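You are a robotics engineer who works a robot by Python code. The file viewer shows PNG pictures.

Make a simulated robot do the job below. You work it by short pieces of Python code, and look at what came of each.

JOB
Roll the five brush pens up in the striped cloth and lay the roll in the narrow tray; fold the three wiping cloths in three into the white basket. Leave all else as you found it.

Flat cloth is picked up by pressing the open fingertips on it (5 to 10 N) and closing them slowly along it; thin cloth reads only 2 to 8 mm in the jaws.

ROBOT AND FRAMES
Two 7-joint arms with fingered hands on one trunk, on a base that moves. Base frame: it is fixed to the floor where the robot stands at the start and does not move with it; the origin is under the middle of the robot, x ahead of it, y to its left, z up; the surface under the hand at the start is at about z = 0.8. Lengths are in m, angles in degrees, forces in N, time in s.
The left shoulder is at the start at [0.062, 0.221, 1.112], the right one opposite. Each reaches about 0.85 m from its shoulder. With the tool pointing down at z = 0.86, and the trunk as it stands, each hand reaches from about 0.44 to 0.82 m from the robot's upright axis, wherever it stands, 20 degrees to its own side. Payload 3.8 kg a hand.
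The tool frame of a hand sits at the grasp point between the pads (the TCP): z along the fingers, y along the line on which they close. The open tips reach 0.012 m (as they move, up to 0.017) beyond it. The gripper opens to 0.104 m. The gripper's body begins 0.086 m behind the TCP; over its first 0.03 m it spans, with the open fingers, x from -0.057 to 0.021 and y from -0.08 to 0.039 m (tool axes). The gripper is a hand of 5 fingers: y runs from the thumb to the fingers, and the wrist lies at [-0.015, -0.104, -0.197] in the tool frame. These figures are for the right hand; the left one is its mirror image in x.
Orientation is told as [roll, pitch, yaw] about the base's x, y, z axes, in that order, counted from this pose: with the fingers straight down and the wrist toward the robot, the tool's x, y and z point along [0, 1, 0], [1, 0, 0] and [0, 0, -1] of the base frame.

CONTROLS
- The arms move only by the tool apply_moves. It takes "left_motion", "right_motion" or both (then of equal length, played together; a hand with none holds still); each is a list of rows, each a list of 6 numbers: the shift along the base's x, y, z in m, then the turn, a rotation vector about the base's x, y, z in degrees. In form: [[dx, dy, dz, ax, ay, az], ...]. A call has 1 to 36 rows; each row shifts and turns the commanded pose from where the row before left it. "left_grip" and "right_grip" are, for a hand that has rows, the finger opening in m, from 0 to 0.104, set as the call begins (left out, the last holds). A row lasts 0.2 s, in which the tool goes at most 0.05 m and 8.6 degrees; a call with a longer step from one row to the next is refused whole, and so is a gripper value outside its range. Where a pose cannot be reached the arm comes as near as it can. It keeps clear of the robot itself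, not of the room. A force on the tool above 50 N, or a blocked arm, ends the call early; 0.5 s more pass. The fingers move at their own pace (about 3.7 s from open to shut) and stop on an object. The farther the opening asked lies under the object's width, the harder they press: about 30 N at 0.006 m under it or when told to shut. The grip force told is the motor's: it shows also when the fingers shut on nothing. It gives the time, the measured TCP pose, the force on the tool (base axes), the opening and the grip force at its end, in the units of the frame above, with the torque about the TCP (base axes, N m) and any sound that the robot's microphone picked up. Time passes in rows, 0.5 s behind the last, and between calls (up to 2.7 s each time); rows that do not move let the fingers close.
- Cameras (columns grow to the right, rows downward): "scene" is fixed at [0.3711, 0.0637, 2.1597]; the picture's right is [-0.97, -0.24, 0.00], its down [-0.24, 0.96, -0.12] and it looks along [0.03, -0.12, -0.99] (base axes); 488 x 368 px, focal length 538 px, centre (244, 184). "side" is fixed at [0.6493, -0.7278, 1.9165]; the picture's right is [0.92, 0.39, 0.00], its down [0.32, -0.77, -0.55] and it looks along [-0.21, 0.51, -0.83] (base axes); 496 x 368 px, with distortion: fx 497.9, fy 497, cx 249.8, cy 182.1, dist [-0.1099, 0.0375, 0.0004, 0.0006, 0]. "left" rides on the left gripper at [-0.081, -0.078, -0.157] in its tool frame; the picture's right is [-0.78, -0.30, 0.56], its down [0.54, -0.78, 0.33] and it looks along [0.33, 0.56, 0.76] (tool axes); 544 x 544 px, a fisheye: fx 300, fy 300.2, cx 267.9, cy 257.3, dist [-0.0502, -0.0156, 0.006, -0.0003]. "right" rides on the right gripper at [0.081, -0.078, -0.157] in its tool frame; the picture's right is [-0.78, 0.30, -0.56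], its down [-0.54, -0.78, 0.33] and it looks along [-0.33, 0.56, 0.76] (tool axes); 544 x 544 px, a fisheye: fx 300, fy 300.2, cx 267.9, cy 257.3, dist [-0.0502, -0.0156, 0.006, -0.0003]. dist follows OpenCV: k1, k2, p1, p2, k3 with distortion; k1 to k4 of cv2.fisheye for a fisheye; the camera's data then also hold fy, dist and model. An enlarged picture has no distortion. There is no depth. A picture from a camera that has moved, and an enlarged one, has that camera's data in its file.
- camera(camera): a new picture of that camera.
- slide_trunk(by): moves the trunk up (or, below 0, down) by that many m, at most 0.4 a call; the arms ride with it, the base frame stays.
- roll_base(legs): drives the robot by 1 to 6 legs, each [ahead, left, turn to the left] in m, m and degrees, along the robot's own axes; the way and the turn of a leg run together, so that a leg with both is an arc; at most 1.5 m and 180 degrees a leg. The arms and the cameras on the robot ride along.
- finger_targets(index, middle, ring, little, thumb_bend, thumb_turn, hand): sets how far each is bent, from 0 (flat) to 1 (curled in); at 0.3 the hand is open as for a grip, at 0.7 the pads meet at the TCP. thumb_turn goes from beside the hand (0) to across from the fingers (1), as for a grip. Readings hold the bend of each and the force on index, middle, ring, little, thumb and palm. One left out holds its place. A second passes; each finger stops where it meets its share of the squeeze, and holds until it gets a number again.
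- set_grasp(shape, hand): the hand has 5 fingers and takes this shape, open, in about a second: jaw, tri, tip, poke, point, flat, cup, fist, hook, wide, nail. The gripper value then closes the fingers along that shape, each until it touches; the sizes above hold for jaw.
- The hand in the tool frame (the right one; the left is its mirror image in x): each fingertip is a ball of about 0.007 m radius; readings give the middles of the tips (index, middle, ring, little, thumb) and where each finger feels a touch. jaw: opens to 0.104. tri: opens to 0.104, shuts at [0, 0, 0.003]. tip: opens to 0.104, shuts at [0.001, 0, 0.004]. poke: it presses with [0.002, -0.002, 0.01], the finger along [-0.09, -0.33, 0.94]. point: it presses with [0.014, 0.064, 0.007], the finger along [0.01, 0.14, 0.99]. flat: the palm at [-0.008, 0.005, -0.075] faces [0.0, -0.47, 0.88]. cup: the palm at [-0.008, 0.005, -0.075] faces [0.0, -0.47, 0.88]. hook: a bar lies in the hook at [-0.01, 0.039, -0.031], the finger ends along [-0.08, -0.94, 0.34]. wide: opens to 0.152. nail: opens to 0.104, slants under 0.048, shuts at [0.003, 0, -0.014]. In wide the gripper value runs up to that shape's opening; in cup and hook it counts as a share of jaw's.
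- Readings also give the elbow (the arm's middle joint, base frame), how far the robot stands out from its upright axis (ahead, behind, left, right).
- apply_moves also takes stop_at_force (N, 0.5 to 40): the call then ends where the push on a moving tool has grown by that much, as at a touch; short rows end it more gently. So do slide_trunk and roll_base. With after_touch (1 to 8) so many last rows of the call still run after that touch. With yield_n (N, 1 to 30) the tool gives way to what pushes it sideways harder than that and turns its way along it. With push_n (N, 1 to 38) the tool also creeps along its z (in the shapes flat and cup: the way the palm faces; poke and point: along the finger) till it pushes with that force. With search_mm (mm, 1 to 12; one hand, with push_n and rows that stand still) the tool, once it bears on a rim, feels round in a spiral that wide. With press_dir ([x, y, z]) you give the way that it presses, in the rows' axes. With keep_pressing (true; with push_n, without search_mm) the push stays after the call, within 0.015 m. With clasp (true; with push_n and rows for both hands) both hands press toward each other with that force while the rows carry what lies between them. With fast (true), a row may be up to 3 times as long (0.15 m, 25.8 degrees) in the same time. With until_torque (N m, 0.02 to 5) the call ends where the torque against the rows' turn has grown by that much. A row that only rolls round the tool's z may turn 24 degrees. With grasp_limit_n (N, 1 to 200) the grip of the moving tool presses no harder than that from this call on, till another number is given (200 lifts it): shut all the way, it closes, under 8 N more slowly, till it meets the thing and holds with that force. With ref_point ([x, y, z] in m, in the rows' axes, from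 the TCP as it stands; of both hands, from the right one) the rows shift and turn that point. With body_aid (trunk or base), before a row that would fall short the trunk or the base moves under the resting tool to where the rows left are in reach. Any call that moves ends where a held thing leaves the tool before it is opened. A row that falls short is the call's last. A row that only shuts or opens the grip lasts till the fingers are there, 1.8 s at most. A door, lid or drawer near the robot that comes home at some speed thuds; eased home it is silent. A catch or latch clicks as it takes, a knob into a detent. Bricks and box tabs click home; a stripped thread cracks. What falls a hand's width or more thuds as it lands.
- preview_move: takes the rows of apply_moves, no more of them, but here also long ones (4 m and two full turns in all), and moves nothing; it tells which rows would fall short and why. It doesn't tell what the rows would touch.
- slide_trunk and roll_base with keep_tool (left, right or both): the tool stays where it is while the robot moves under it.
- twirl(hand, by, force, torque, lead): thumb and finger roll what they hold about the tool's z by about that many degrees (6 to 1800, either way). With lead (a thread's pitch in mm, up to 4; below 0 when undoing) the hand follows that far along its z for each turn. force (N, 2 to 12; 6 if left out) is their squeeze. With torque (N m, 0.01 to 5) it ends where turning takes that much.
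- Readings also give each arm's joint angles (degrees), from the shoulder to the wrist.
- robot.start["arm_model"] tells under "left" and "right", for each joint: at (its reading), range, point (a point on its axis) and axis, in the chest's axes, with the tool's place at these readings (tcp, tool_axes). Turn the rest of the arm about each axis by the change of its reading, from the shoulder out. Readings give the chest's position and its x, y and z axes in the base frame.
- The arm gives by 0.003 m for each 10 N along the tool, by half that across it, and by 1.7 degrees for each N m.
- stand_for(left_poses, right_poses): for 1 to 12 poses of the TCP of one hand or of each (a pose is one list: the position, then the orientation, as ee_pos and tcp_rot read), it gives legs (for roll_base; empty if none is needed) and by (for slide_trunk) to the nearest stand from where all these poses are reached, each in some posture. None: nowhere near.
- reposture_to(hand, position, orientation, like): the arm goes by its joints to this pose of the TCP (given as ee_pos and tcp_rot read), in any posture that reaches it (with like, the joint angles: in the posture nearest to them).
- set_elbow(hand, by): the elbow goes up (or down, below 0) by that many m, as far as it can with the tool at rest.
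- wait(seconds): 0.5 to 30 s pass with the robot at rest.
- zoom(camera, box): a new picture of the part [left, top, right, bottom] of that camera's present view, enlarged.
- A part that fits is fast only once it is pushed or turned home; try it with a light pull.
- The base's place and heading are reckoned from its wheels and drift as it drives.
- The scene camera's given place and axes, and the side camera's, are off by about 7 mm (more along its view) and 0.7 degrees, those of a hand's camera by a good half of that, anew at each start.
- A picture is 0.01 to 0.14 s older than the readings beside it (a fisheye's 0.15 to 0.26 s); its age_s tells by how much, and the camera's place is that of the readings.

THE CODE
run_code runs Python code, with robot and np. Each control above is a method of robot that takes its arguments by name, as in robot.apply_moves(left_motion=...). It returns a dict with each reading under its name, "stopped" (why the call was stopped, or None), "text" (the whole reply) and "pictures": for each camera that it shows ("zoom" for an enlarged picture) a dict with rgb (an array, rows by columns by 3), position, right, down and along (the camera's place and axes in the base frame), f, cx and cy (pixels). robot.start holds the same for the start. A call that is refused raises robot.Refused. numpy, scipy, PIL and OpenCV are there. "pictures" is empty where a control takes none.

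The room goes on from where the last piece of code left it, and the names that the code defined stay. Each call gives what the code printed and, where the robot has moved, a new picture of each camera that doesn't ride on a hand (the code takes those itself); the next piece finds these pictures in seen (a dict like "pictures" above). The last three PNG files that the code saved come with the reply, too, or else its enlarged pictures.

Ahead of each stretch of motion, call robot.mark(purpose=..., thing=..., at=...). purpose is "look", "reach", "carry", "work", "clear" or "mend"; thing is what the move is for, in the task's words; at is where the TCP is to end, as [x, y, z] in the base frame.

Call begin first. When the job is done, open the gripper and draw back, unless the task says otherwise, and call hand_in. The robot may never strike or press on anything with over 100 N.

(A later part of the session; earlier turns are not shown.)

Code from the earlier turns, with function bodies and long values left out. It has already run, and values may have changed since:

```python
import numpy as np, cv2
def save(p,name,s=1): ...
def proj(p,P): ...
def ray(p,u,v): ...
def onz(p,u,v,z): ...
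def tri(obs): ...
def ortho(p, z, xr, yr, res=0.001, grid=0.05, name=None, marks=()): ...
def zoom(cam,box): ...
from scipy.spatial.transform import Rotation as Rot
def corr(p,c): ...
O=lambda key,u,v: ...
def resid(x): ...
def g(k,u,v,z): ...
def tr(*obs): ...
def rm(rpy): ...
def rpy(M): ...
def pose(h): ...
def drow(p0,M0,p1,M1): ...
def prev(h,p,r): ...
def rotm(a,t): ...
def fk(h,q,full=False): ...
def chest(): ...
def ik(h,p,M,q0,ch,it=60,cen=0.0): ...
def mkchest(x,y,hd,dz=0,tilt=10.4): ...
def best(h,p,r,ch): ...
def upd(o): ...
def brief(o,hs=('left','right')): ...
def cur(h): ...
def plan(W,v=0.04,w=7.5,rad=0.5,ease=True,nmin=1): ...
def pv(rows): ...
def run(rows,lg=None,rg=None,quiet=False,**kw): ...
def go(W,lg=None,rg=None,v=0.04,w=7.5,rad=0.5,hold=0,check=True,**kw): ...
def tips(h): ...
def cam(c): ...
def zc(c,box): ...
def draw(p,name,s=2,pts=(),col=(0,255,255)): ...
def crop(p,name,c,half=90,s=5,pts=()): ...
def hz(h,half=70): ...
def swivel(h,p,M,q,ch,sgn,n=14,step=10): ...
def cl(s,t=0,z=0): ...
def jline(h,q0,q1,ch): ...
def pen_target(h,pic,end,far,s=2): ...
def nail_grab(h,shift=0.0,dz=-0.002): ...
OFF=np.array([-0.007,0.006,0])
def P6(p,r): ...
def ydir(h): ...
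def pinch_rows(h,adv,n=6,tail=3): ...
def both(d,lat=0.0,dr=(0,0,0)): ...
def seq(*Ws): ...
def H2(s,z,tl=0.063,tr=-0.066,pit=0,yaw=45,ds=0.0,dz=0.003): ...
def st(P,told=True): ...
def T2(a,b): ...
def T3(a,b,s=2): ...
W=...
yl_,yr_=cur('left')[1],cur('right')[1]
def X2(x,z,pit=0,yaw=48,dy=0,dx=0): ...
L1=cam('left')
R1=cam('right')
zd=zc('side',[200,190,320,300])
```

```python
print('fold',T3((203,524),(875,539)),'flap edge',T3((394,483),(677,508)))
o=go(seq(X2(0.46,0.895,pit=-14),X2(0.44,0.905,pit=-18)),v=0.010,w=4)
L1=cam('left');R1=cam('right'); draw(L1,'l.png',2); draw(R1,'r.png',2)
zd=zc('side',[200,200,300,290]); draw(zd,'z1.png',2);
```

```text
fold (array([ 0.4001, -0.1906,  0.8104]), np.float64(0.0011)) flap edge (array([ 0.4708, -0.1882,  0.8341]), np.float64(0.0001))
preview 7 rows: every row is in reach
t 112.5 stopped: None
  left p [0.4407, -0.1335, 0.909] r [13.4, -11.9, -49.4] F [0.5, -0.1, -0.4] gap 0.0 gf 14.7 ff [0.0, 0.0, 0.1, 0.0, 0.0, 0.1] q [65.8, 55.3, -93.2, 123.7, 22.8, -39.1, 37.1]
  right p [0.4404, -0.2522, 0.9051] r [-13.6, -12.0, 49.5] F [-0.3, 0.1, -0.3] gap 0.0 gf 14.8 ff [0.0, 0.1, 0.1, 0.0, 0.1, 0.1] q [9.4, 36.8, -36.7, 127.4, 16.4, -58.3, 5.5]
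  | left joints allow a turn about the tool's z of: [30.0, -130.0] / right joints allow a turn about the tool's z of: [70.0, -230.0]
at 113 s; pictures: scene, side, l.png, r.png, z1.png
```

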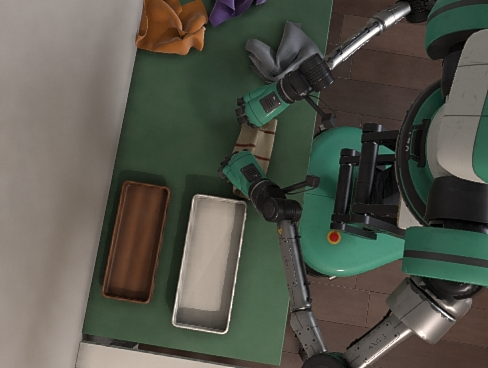

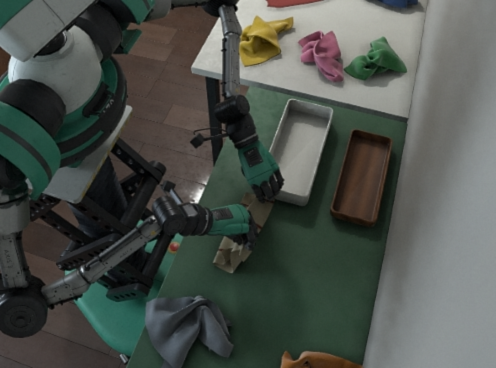

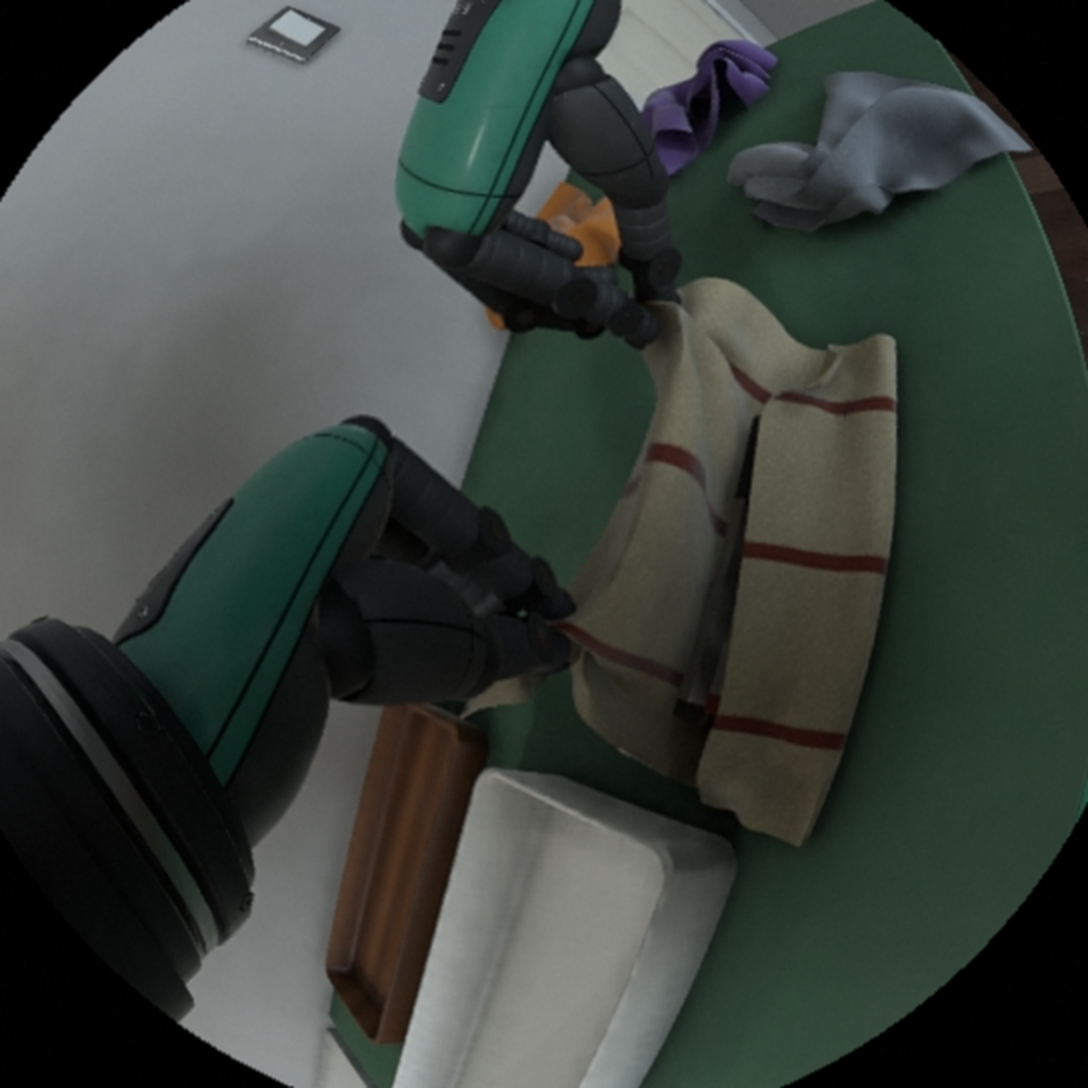

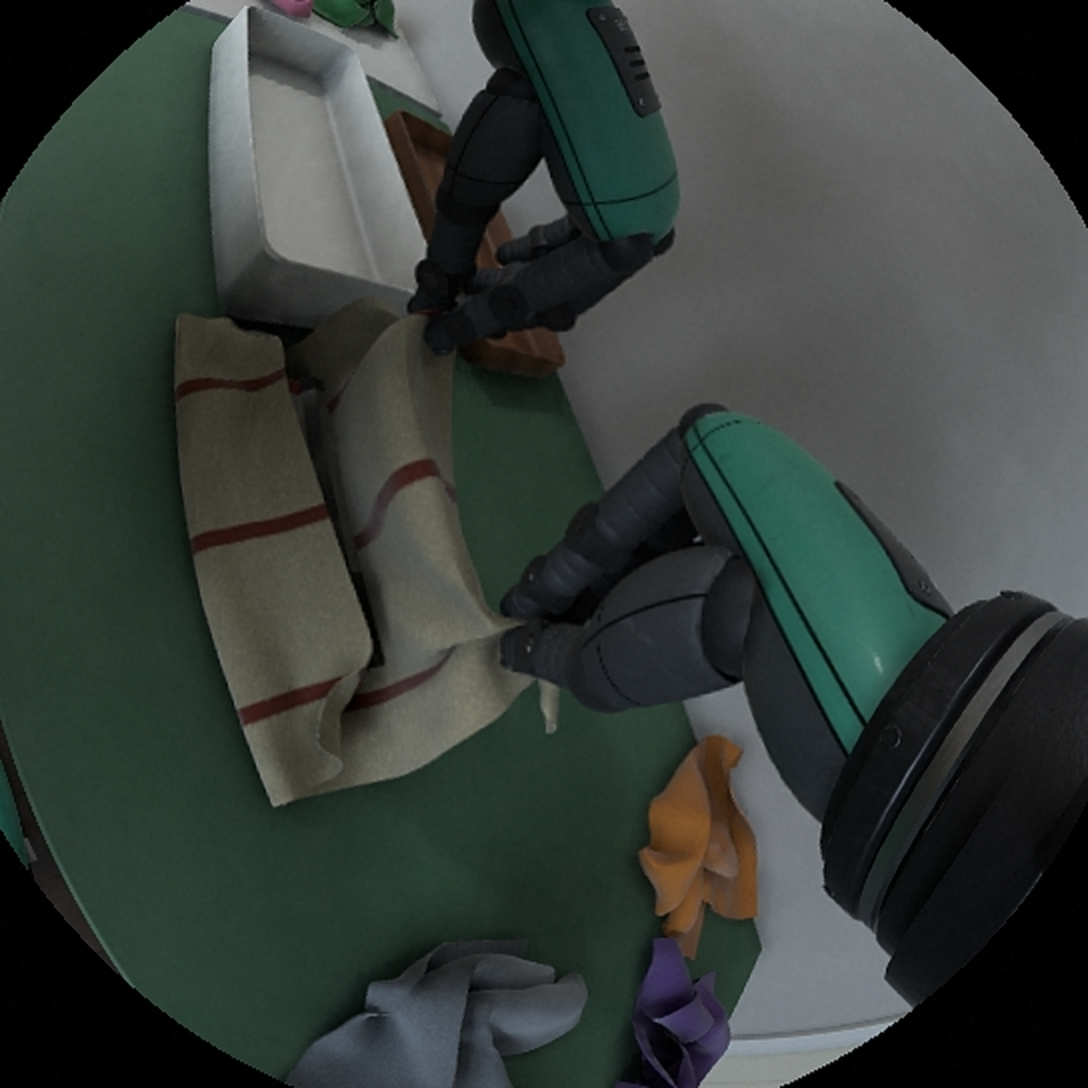

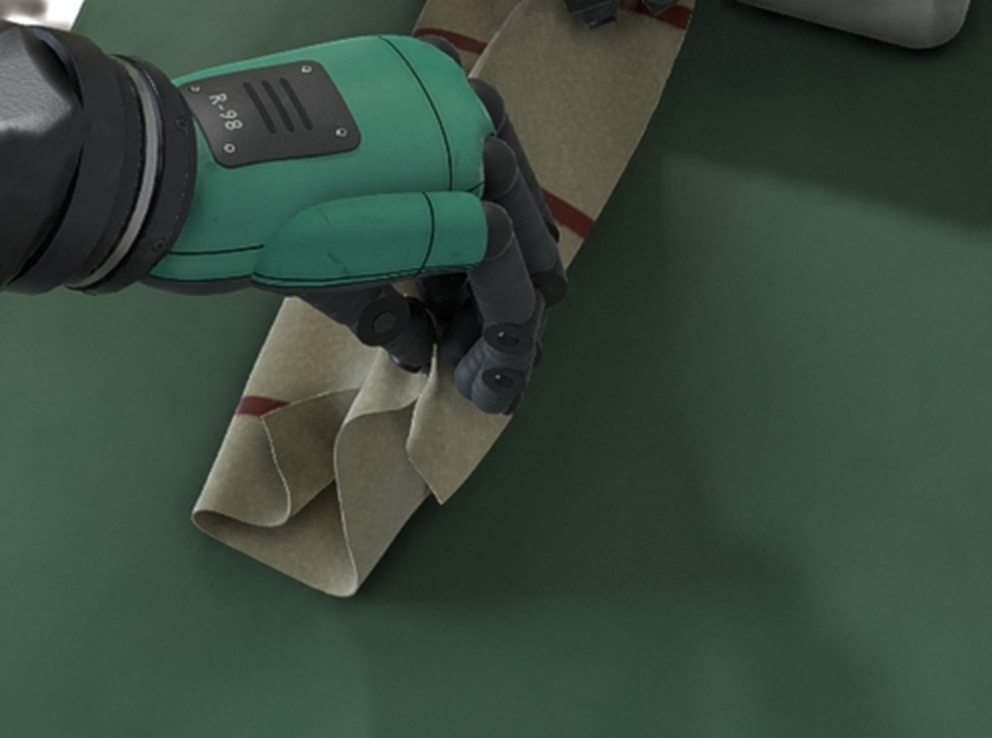

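```python
print('fold',T3((194,545),(884,566)),'flap edge',T3((326,512),(744,550)),'black left end',T3((312,384),(688,710)),'stripe at wall foot',T3((357,543),(725,530)),'top of wall',T3((432,466),(648,452)))
zr=zc('right',[80,140,240,410]); draw(zr,'r.png',1.8)
zl=zc('left',[280,140,460,430]); draw(zl,'l.png',1.8);
```

```text
fold (array([ 0.3747, -0.189 ,  0.807 ]), np.float64(0.0007)) flap edge (array([ 0.4282, -0.1849,  0.8306]), np.float64(0.0003)) black left end (array([ 0.4422, -0.1163,  0.8202]), np.float64(0.0001)) stripe at wall foot (array([ 0.4479, -0.196 ,  0.8217]), np.float64(0.0002)) top of wall (array([ 0.4224, -0.1954,  0.8998]), np.float64(0.0014))
at 113 s; pictures: r.png, l.png
```

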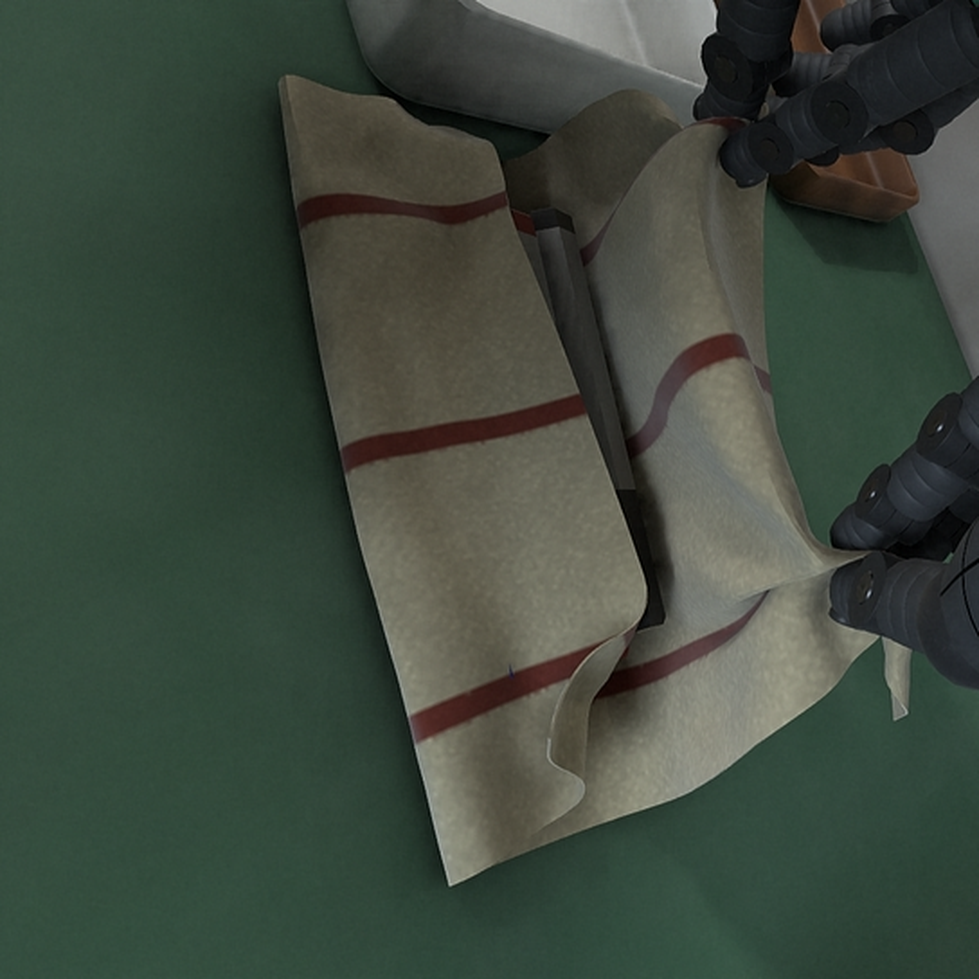

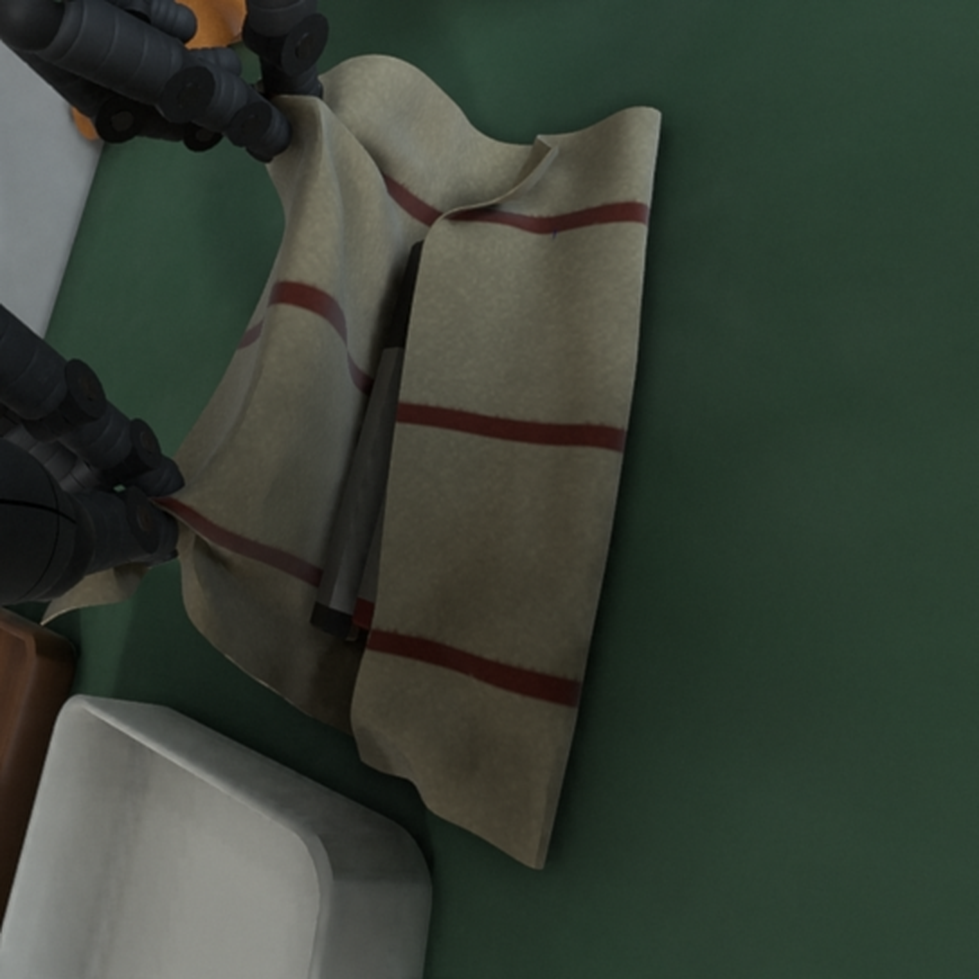

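```python
o=go(seq(X2(0.405,0.906,pit=-21),X2(0.368,0.890,pit=-24),X2(0.347,0.858,pit=-25)),v=0.011,w=4)
L1=cam('left');R1=cam('right'); draw(L1,'l.png',2); draw(R1,'r.png',2)
zd=zc('side',[185,200,285,290]); draw(zd,'z1.png',2);
```

```text
preview 12 rows: every row is in reach
t 115.3 stopped: None
  left p [0.3469, -0.1332, 0.8611] r [19.3, -16.2, -50.8] F [0.6, 0.1, -0.4] gap 0.0 gf 14.5 ff [0.0, 0.0, 0.0, 0.0, 0.0, 0.0] q [45.3, 61.1, -94.8, 133.6, -16.6, -43.4, 53.0]
  right p [0.347, -0.2516, 0.8575] r [-18.9, -16.3, 50.7] F [-0.2, 0.4, -0.2] gap 0.0 gf 15.1 ff [0.0, 0.1, 0.0, 0.1, 0.0, 0.0] q [-14.4, 39.0, -39.6, 134.5, -13.8, -45.2, 14.5]
  | left joints allow a turn about the tool's z of: [70.0, -140.0] / right joints allow a turn about the tool's z of: [30.0, -280.0]
at 115 s; pictures: scene, side, l.png, r.png, z1.png
```

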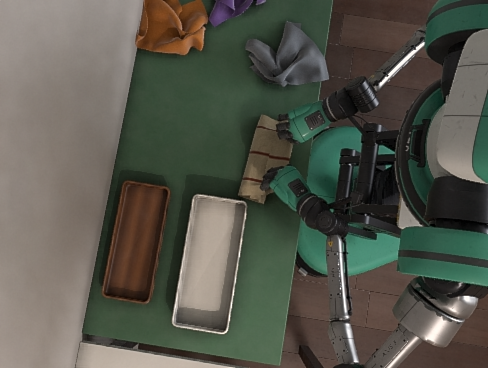

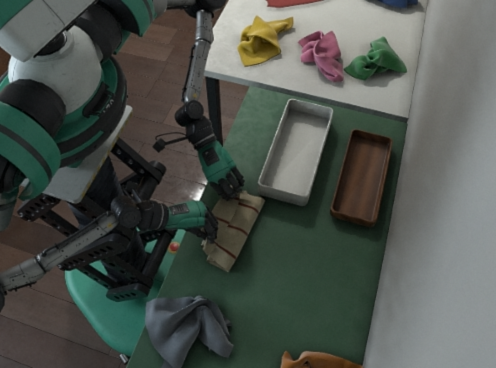

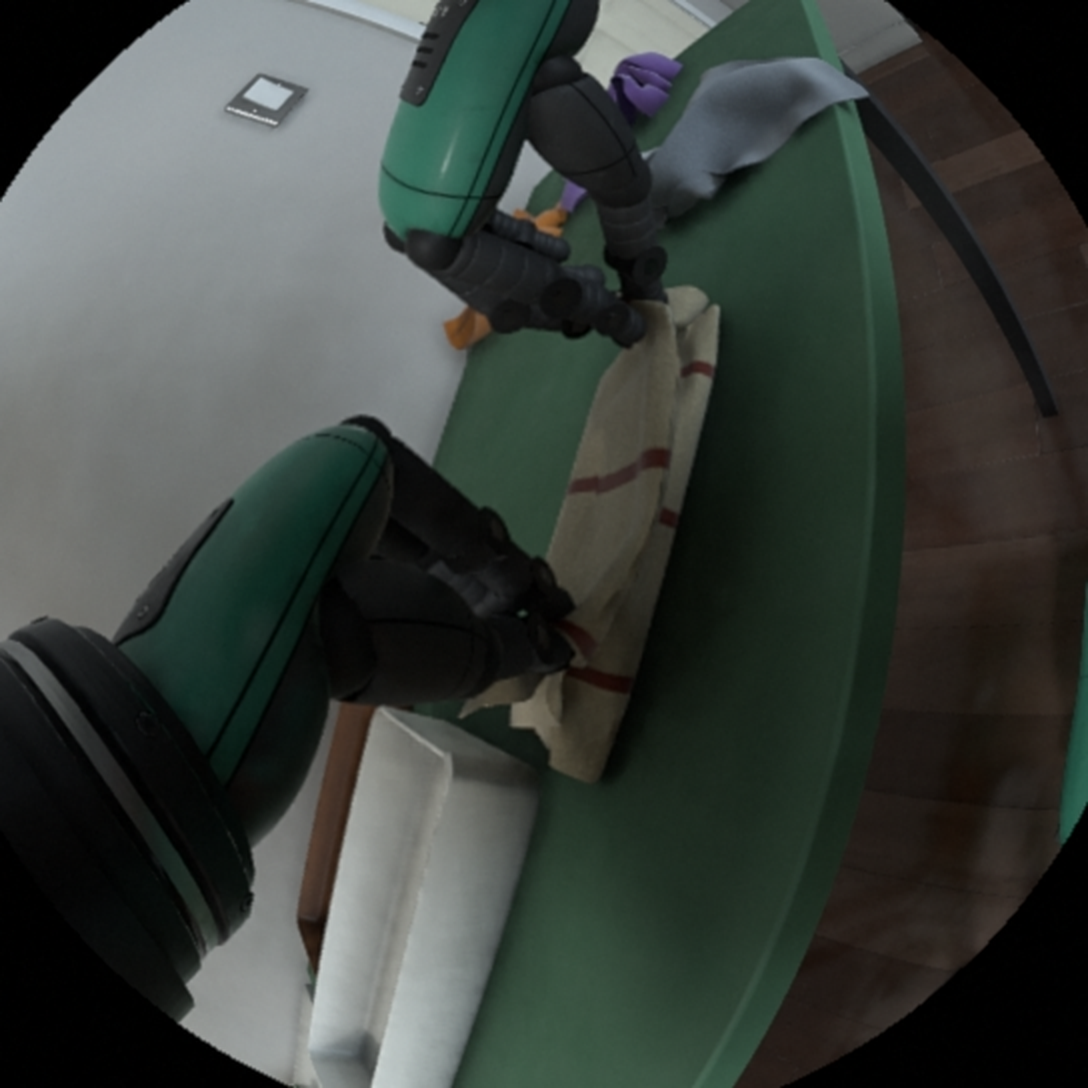

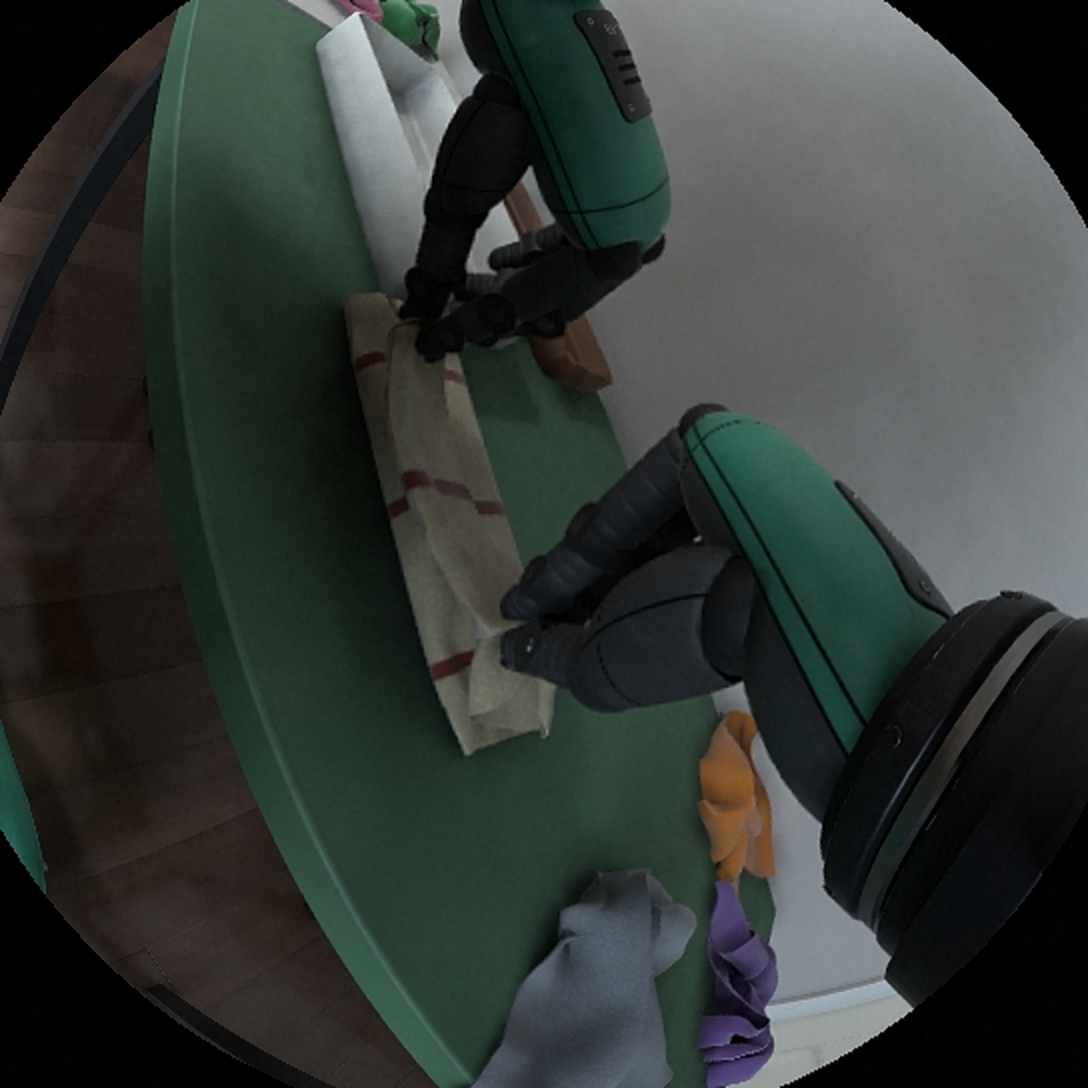

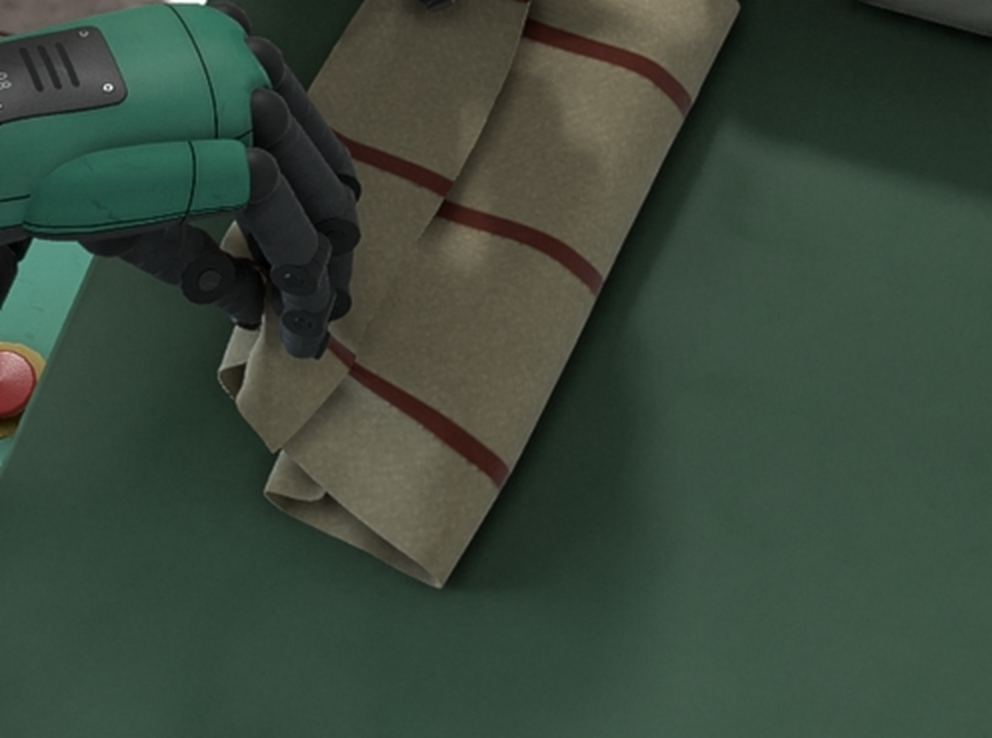

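```python
print('rear',T3((389,512),(678,521)),'apex',T3((404,478),(669,459)),'end',T3((472,493),(603,483)),'top',T3((503,508),(570,488)))
zs=zc('scene',[220,105,320,215]); draw(zs,'z1.png',2,[np.array([x,y,0.815])-OFF for y in(-.31,-0.07) for x in np.arange(0.30,0.46,0.025)]);
```

```text
rear (array([ 0.3655, -0.1899,  0.8   ]), np.float64(0.0025)) apex (array([ 0.3269, -0.1955,  0.8418]), np.float64(0.0025)) end (array([ 0.3775, -0.1943,  0.8336]), np.float64(0.002)) top (array([ 0.4115, -0.1966,  0.8277]), np.float64(0.0032))
at 115 s; pictures: z1.png
```

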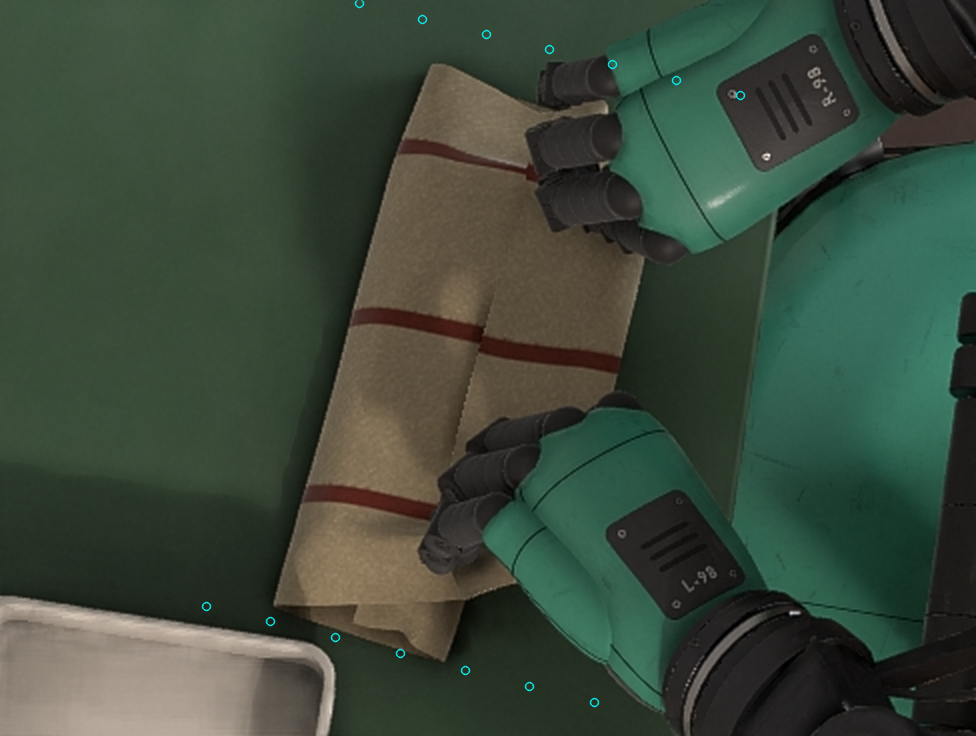

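```python
o=go(seq(X2(0.340,0.842,pit=-25),X2(0.338,0.828,pit=-25)),v=0.011,w=4)
o=run({'left':[[0]*6]*4,'right':[[0]*6]*4},lg=0.03,rg=0.03)
L1=cam('left'); draw(L1,'l0.png',2)
zd=zc('side',[175,200,275,290]); draw(zd,'z1.png',2);
```

```text
preview 5 rows: every row is in reach
t 116.7 stopped: None
  left p [0.338, -0.1335, 0.8327] r [19.2, -16.7, -50.8] F [0.7, 0.1, -0.3] gap 0.0 gf 14.9 ff [0.1, 0.0, 0.0, 0.0, 0.0, 0.0] q [41.8, 59.6, -96.3, 129.6, -24.6, -41.8, 58.2]
  right p [0.3371, -0.2515, 0.8283] r [-18.9, -16.3, 50.7] F [-0.4, 0.4, 0.2] gap 0.0 gf 14.9 ff [0.0, 0.1, 0.0, 0.0, 0.1, 0.0] q [-17.5, 37.6, -39.8, 130.1, -18.5, -40.2, 16.3]
  | left joints allow a turn about the tool's z of: [70.0, -150.0] / right joints allow a turn about the tool's z of: [30.0, -280.0]
t 118.3 stopped: None
  left p [0.338, -0.1334, 0.8324] r [19.1, -16.7, -50.8] F [0.4, 0.2, -0.3] gap 0.0285 gf 0.0 ff [0.0, 0.0, 0.1, 0.0, 0.0, 0.1] q [41.8, 59.6, -96.3, 129.5, -24.6, -41.8, 58.2]
  right p [0.3375, -0.2517, 0.8279] r [-18.9, -16.3, 50.7] F [-0.5, 0.2, 0.1] gap 0.0308 gf 0.1 ff [0.0, 0.0, 0.0, 0.0, 0.0, 0.0] q [-17.4, 37.6, -39.8, 130.0, -18.5, -40.1, 16.4]
  | left joints allow a turn about the tool's z of: [70.0, -150.0] / right joints allow a turn about the tool's z of: [30.0, -280.0]
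at 118 s; pictures: scene, side, l0.png, z1.png
```

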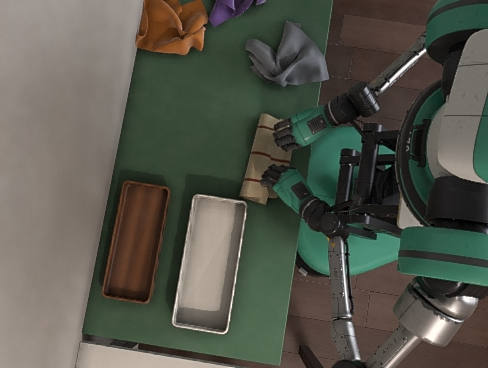

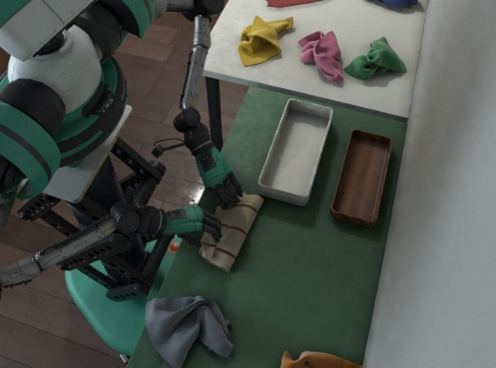

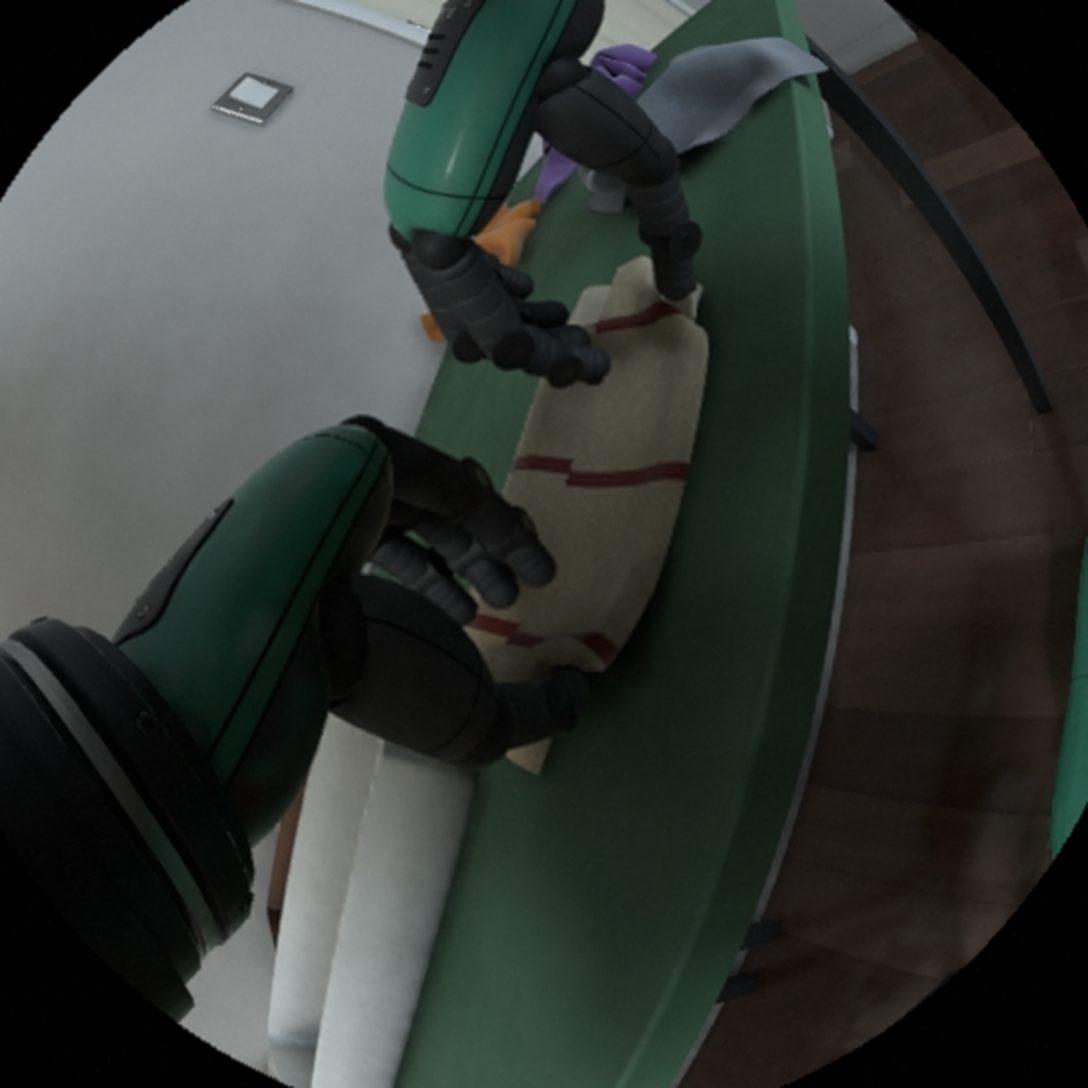

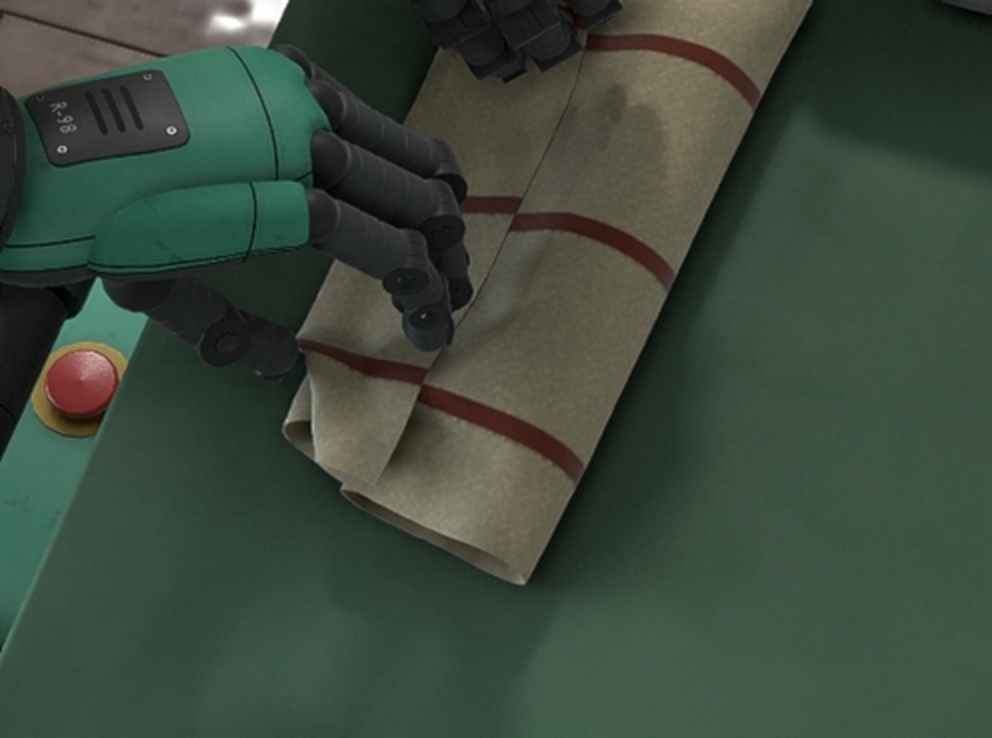

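```python
robot.mark(purpose='work',thing='smooth the loose end of the striped cloth',at=[0.32,-0.25,0.83])
def thumb_pose(x,zb,pit=-25,yaw=48,op=0.045,ys=(-0.125,-0.262)):
    W=X2(0,0,pit=pit,yaw=yaw); out={}
    for h,y,zt in(('left',ys[0],0.8015),('right',ys[1],0.797)):
        M=rm(W[h][3:]); tip=np.array([0,-(op/2+0.007),0.003])
        out[h]=np.r_[np.array([x,y,zt+zb+0.007])-M@tip,W[h][3:]]
    return out
ys=(-0.108,-0.278)
Ws=seq(thumb_pose(0.325,0.035,ys=ys),thumb_pose(0.368,0.042,ys=ys),thumb_pose(0.364,0.016,ys=ys),thumb_pose(0.345,0.0045,ys=ys),thumb_pose(0.305,0.0035,ys=ys),thumb_pose(0.293,0.03,pit=-20,ys=ys),thumb_pose(0.295,0.055,pit=-12,ys=ys))
print(Ws)
o=go(Ws,lg=0.045,rg=0.045,v=0.011,w=4,rad=[0.5,0.4,0.4,0.3,0.25,0.5])
L1=cam('left');R1=cam('right'); draw(L1,'l.png',2); draw(R1,'r.png',2)
zd=zc('side',[175,200,275,290]); draw(zd,'z1.png',2);
```

```text
{'left': [array([  0.3416,  -0.1299,   0.8546,  19.1129, -16.4266, -50.7841]), array([  0.3846,  -0.1299,   0.8616,  19.1129, -16.4266, -50.7841]), array([  0.3806,  -0.1299,   0.8356,  19.1129, -16.4266, -50.7841]), array([  0.3616,  -0.1299,   0.8241,  19.1129, -16.4266, -50.7841]), array([  0.3216,  -0.1299,   0.8231,  19.1129, -16.4266, -50.7841]), array([  0.3105,  -0.1299,   0.8481,  15.1353, -13.2297, -49.7653]), array([  0.3137,  -0.1299,   0.8705,   8.9763,  -7.9969, -48.6287])], 'right': [array([  0.3416,  -0.2561,   0.8501, -19.1129, -16.4266,  50.7841]), array([  0.3846,  -0.2561,   0.8571, -19.1129, -16.4266,  50.7841]), array([  0.3806,  -0.2561,   0.8311, -19.1129, -16.4266,  50.7841]), array([  0.3616,  -0.2561,   0.8196, -19.1129, -16.4266,  50.7841]), array([  0.3216,  -0.2561,   0.8186, -19.1129, -16.4266,  50.7841]), array([  0.3105,  -0.2561,   0.8436, -15.1353, -13.2297,  49.7653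]), array([ 0.3137, -0.2561,  0.866 , -8.9763, -7.9969, 48.6287])]}
preview 19 rows: every row is in reach
t 122.6 stopped: None
  left p [0.313, -0.1294, 0.8714] r [9.1, -8.2, -48.8] F [0.4, 0.1, -0.8] gap 0.0433 gf 0.0 ff [0.0, 0.0, 0.0, 0.0, 0.0, 0.1] q [51.6, 64.2, -95.8, 138.7, 6.4, -44.5, 44.9]
  right p [0.3129, -0.2563, 0.8668] r [-9.5, -8.1, 48.9] F [-0.3, 0.3, -0.3] gap 0.0445 gf 0.0 ff [0.1, 0.1, 0.1, 0.1, 0.1, 0.1] q [-11.8, 41.7, -39.0, 140.0, 1.8, -57.1, 12.7]
  | left joints allow a turn about the tool's z of: [280.0, -120.0] / right joints allow a turn about the tool's z of: [50.0, -290.0]
at 123 s; pictures: scene, side, l.png, r.png, z1.png
```

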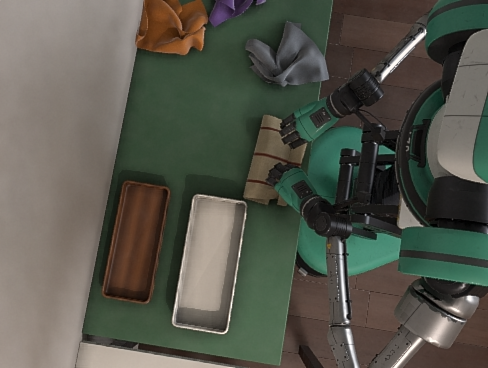

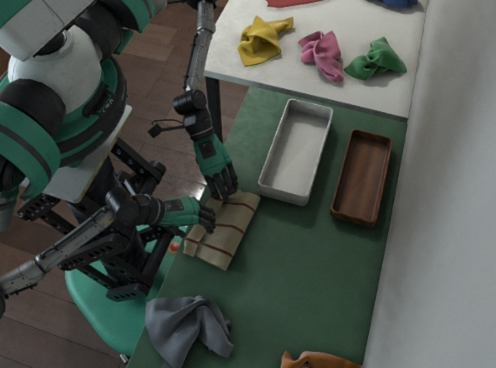

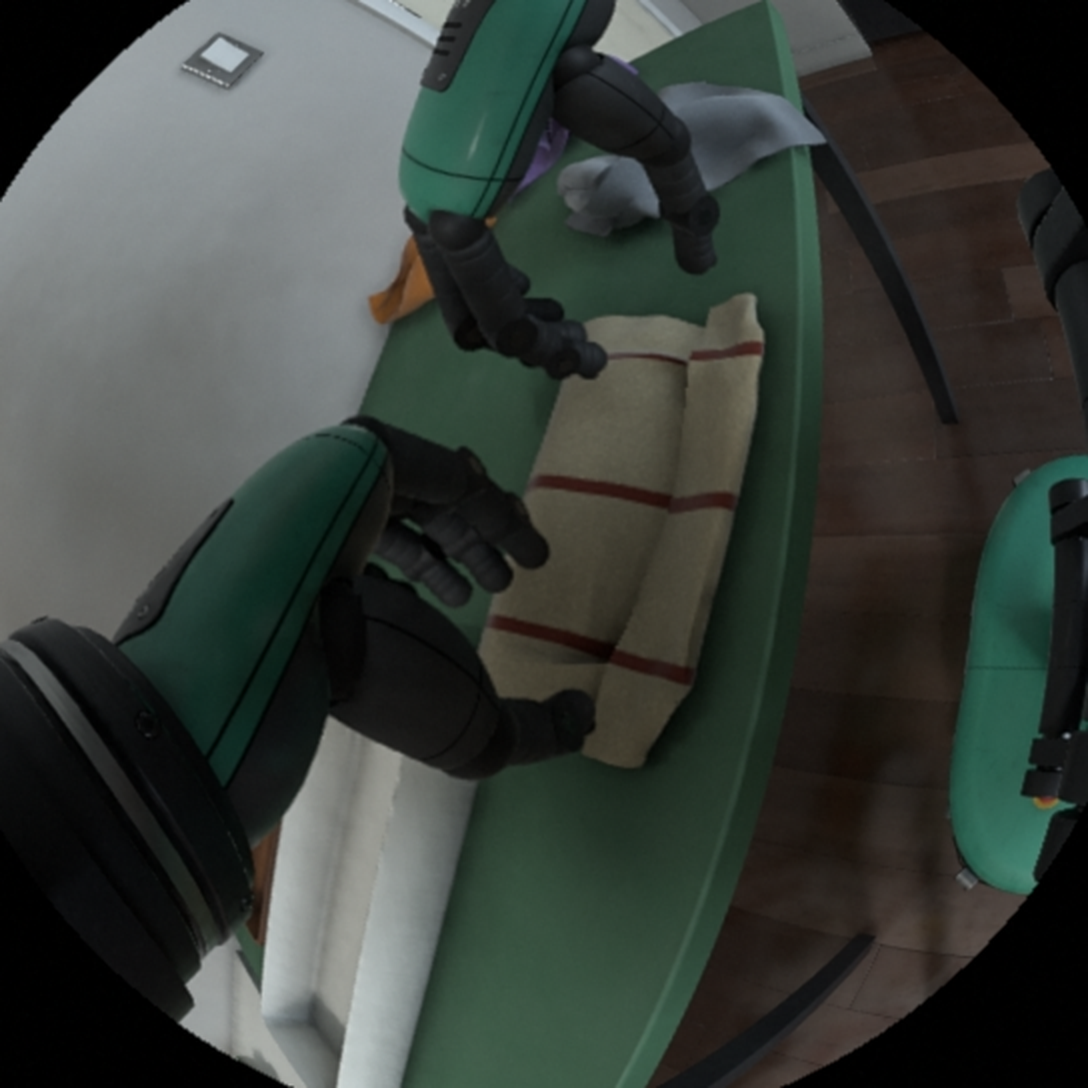

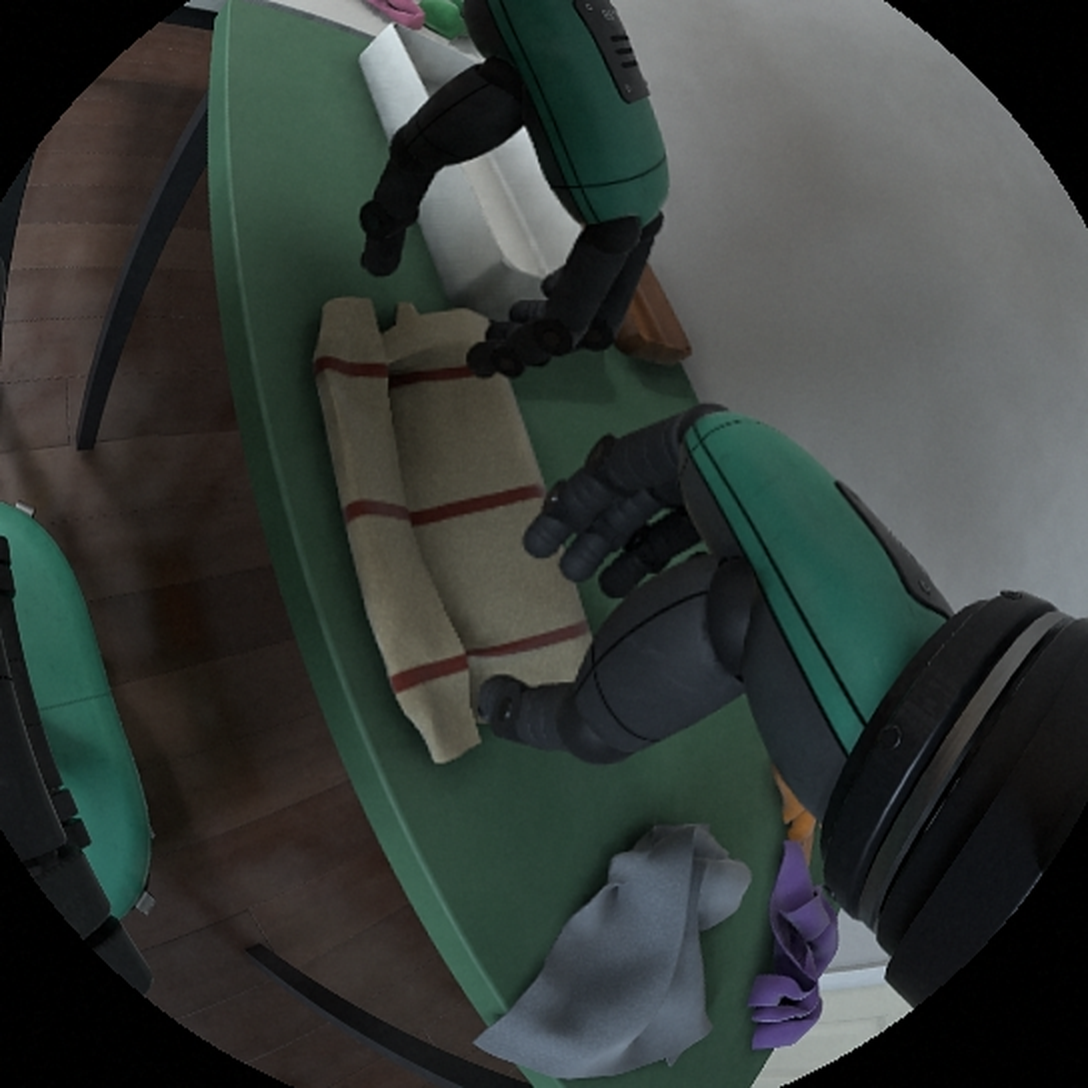

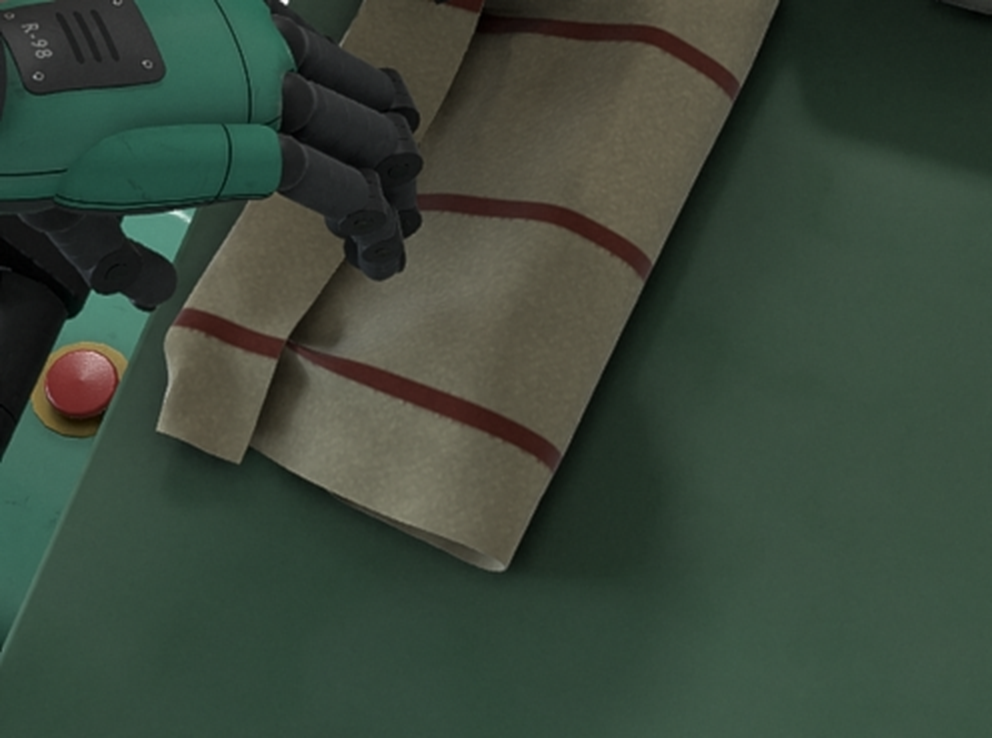

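```python
print('edge mid',T3((409,513),(671,505)),'edge L',T3((387,370),(610,657)),'edge R',T3((467,661),(690,356)),'edge Lc',T3((373,299),(582,752)),'edge Rc',T3((480,742),(708,310)))
print('apex mid',T3((347,513),(737,500)),'L',T3((316,366),(694,677)),'R',T3((395,685),(764,347)))
print('top mid',T3((543,491),(531,481)))
zr=zc('right',[140,130,310,400]); draw(zr,'r.png',1.8)
zl=zc('left',[230,130,400,400]); draw(zl,'l.png',1.8)
zs=zc('scene',[230,105,330,215]); draw(zs,'z1.png',2,[np.array([x,y,0.815])-OFF for y in(-.31,-0.07) for x in np.arange(0.30,0.46,0.025)]);
```

```text
edge mid (array([ 0.3287, -0.1952,  0.8039]), np.float64(0.0006)) edge L (array([ 0.3341, -0.1252,  0.8074]), np.float64(0.0014)) edge R (array([ 0.3256, -0.262 ,  0.8183]), np.float64(0.0013)) edge Lc (array([ 0.334 , -0.0827,  0.8073]), np.float64(0.0005)) edge Rc (array([ 0.3281, -0.2959,  0.8089]), np.float64(0.0018))
apex mid (array([ 0.292 , -0.1963,  0.8107]), np.float64(0.0)) L (array([ 0.2947, -0.1265,  0.8044]), np.float64(0.0002)) R (array([ 0.2889, -0.2633,  0.8169]), np.float64(0.0))
top mid (array([ 0.3948, -0.1952,  0.828 ]), np.float64(0.0024))
at 123 s; pictures: r.png, l.png, z1.png
```

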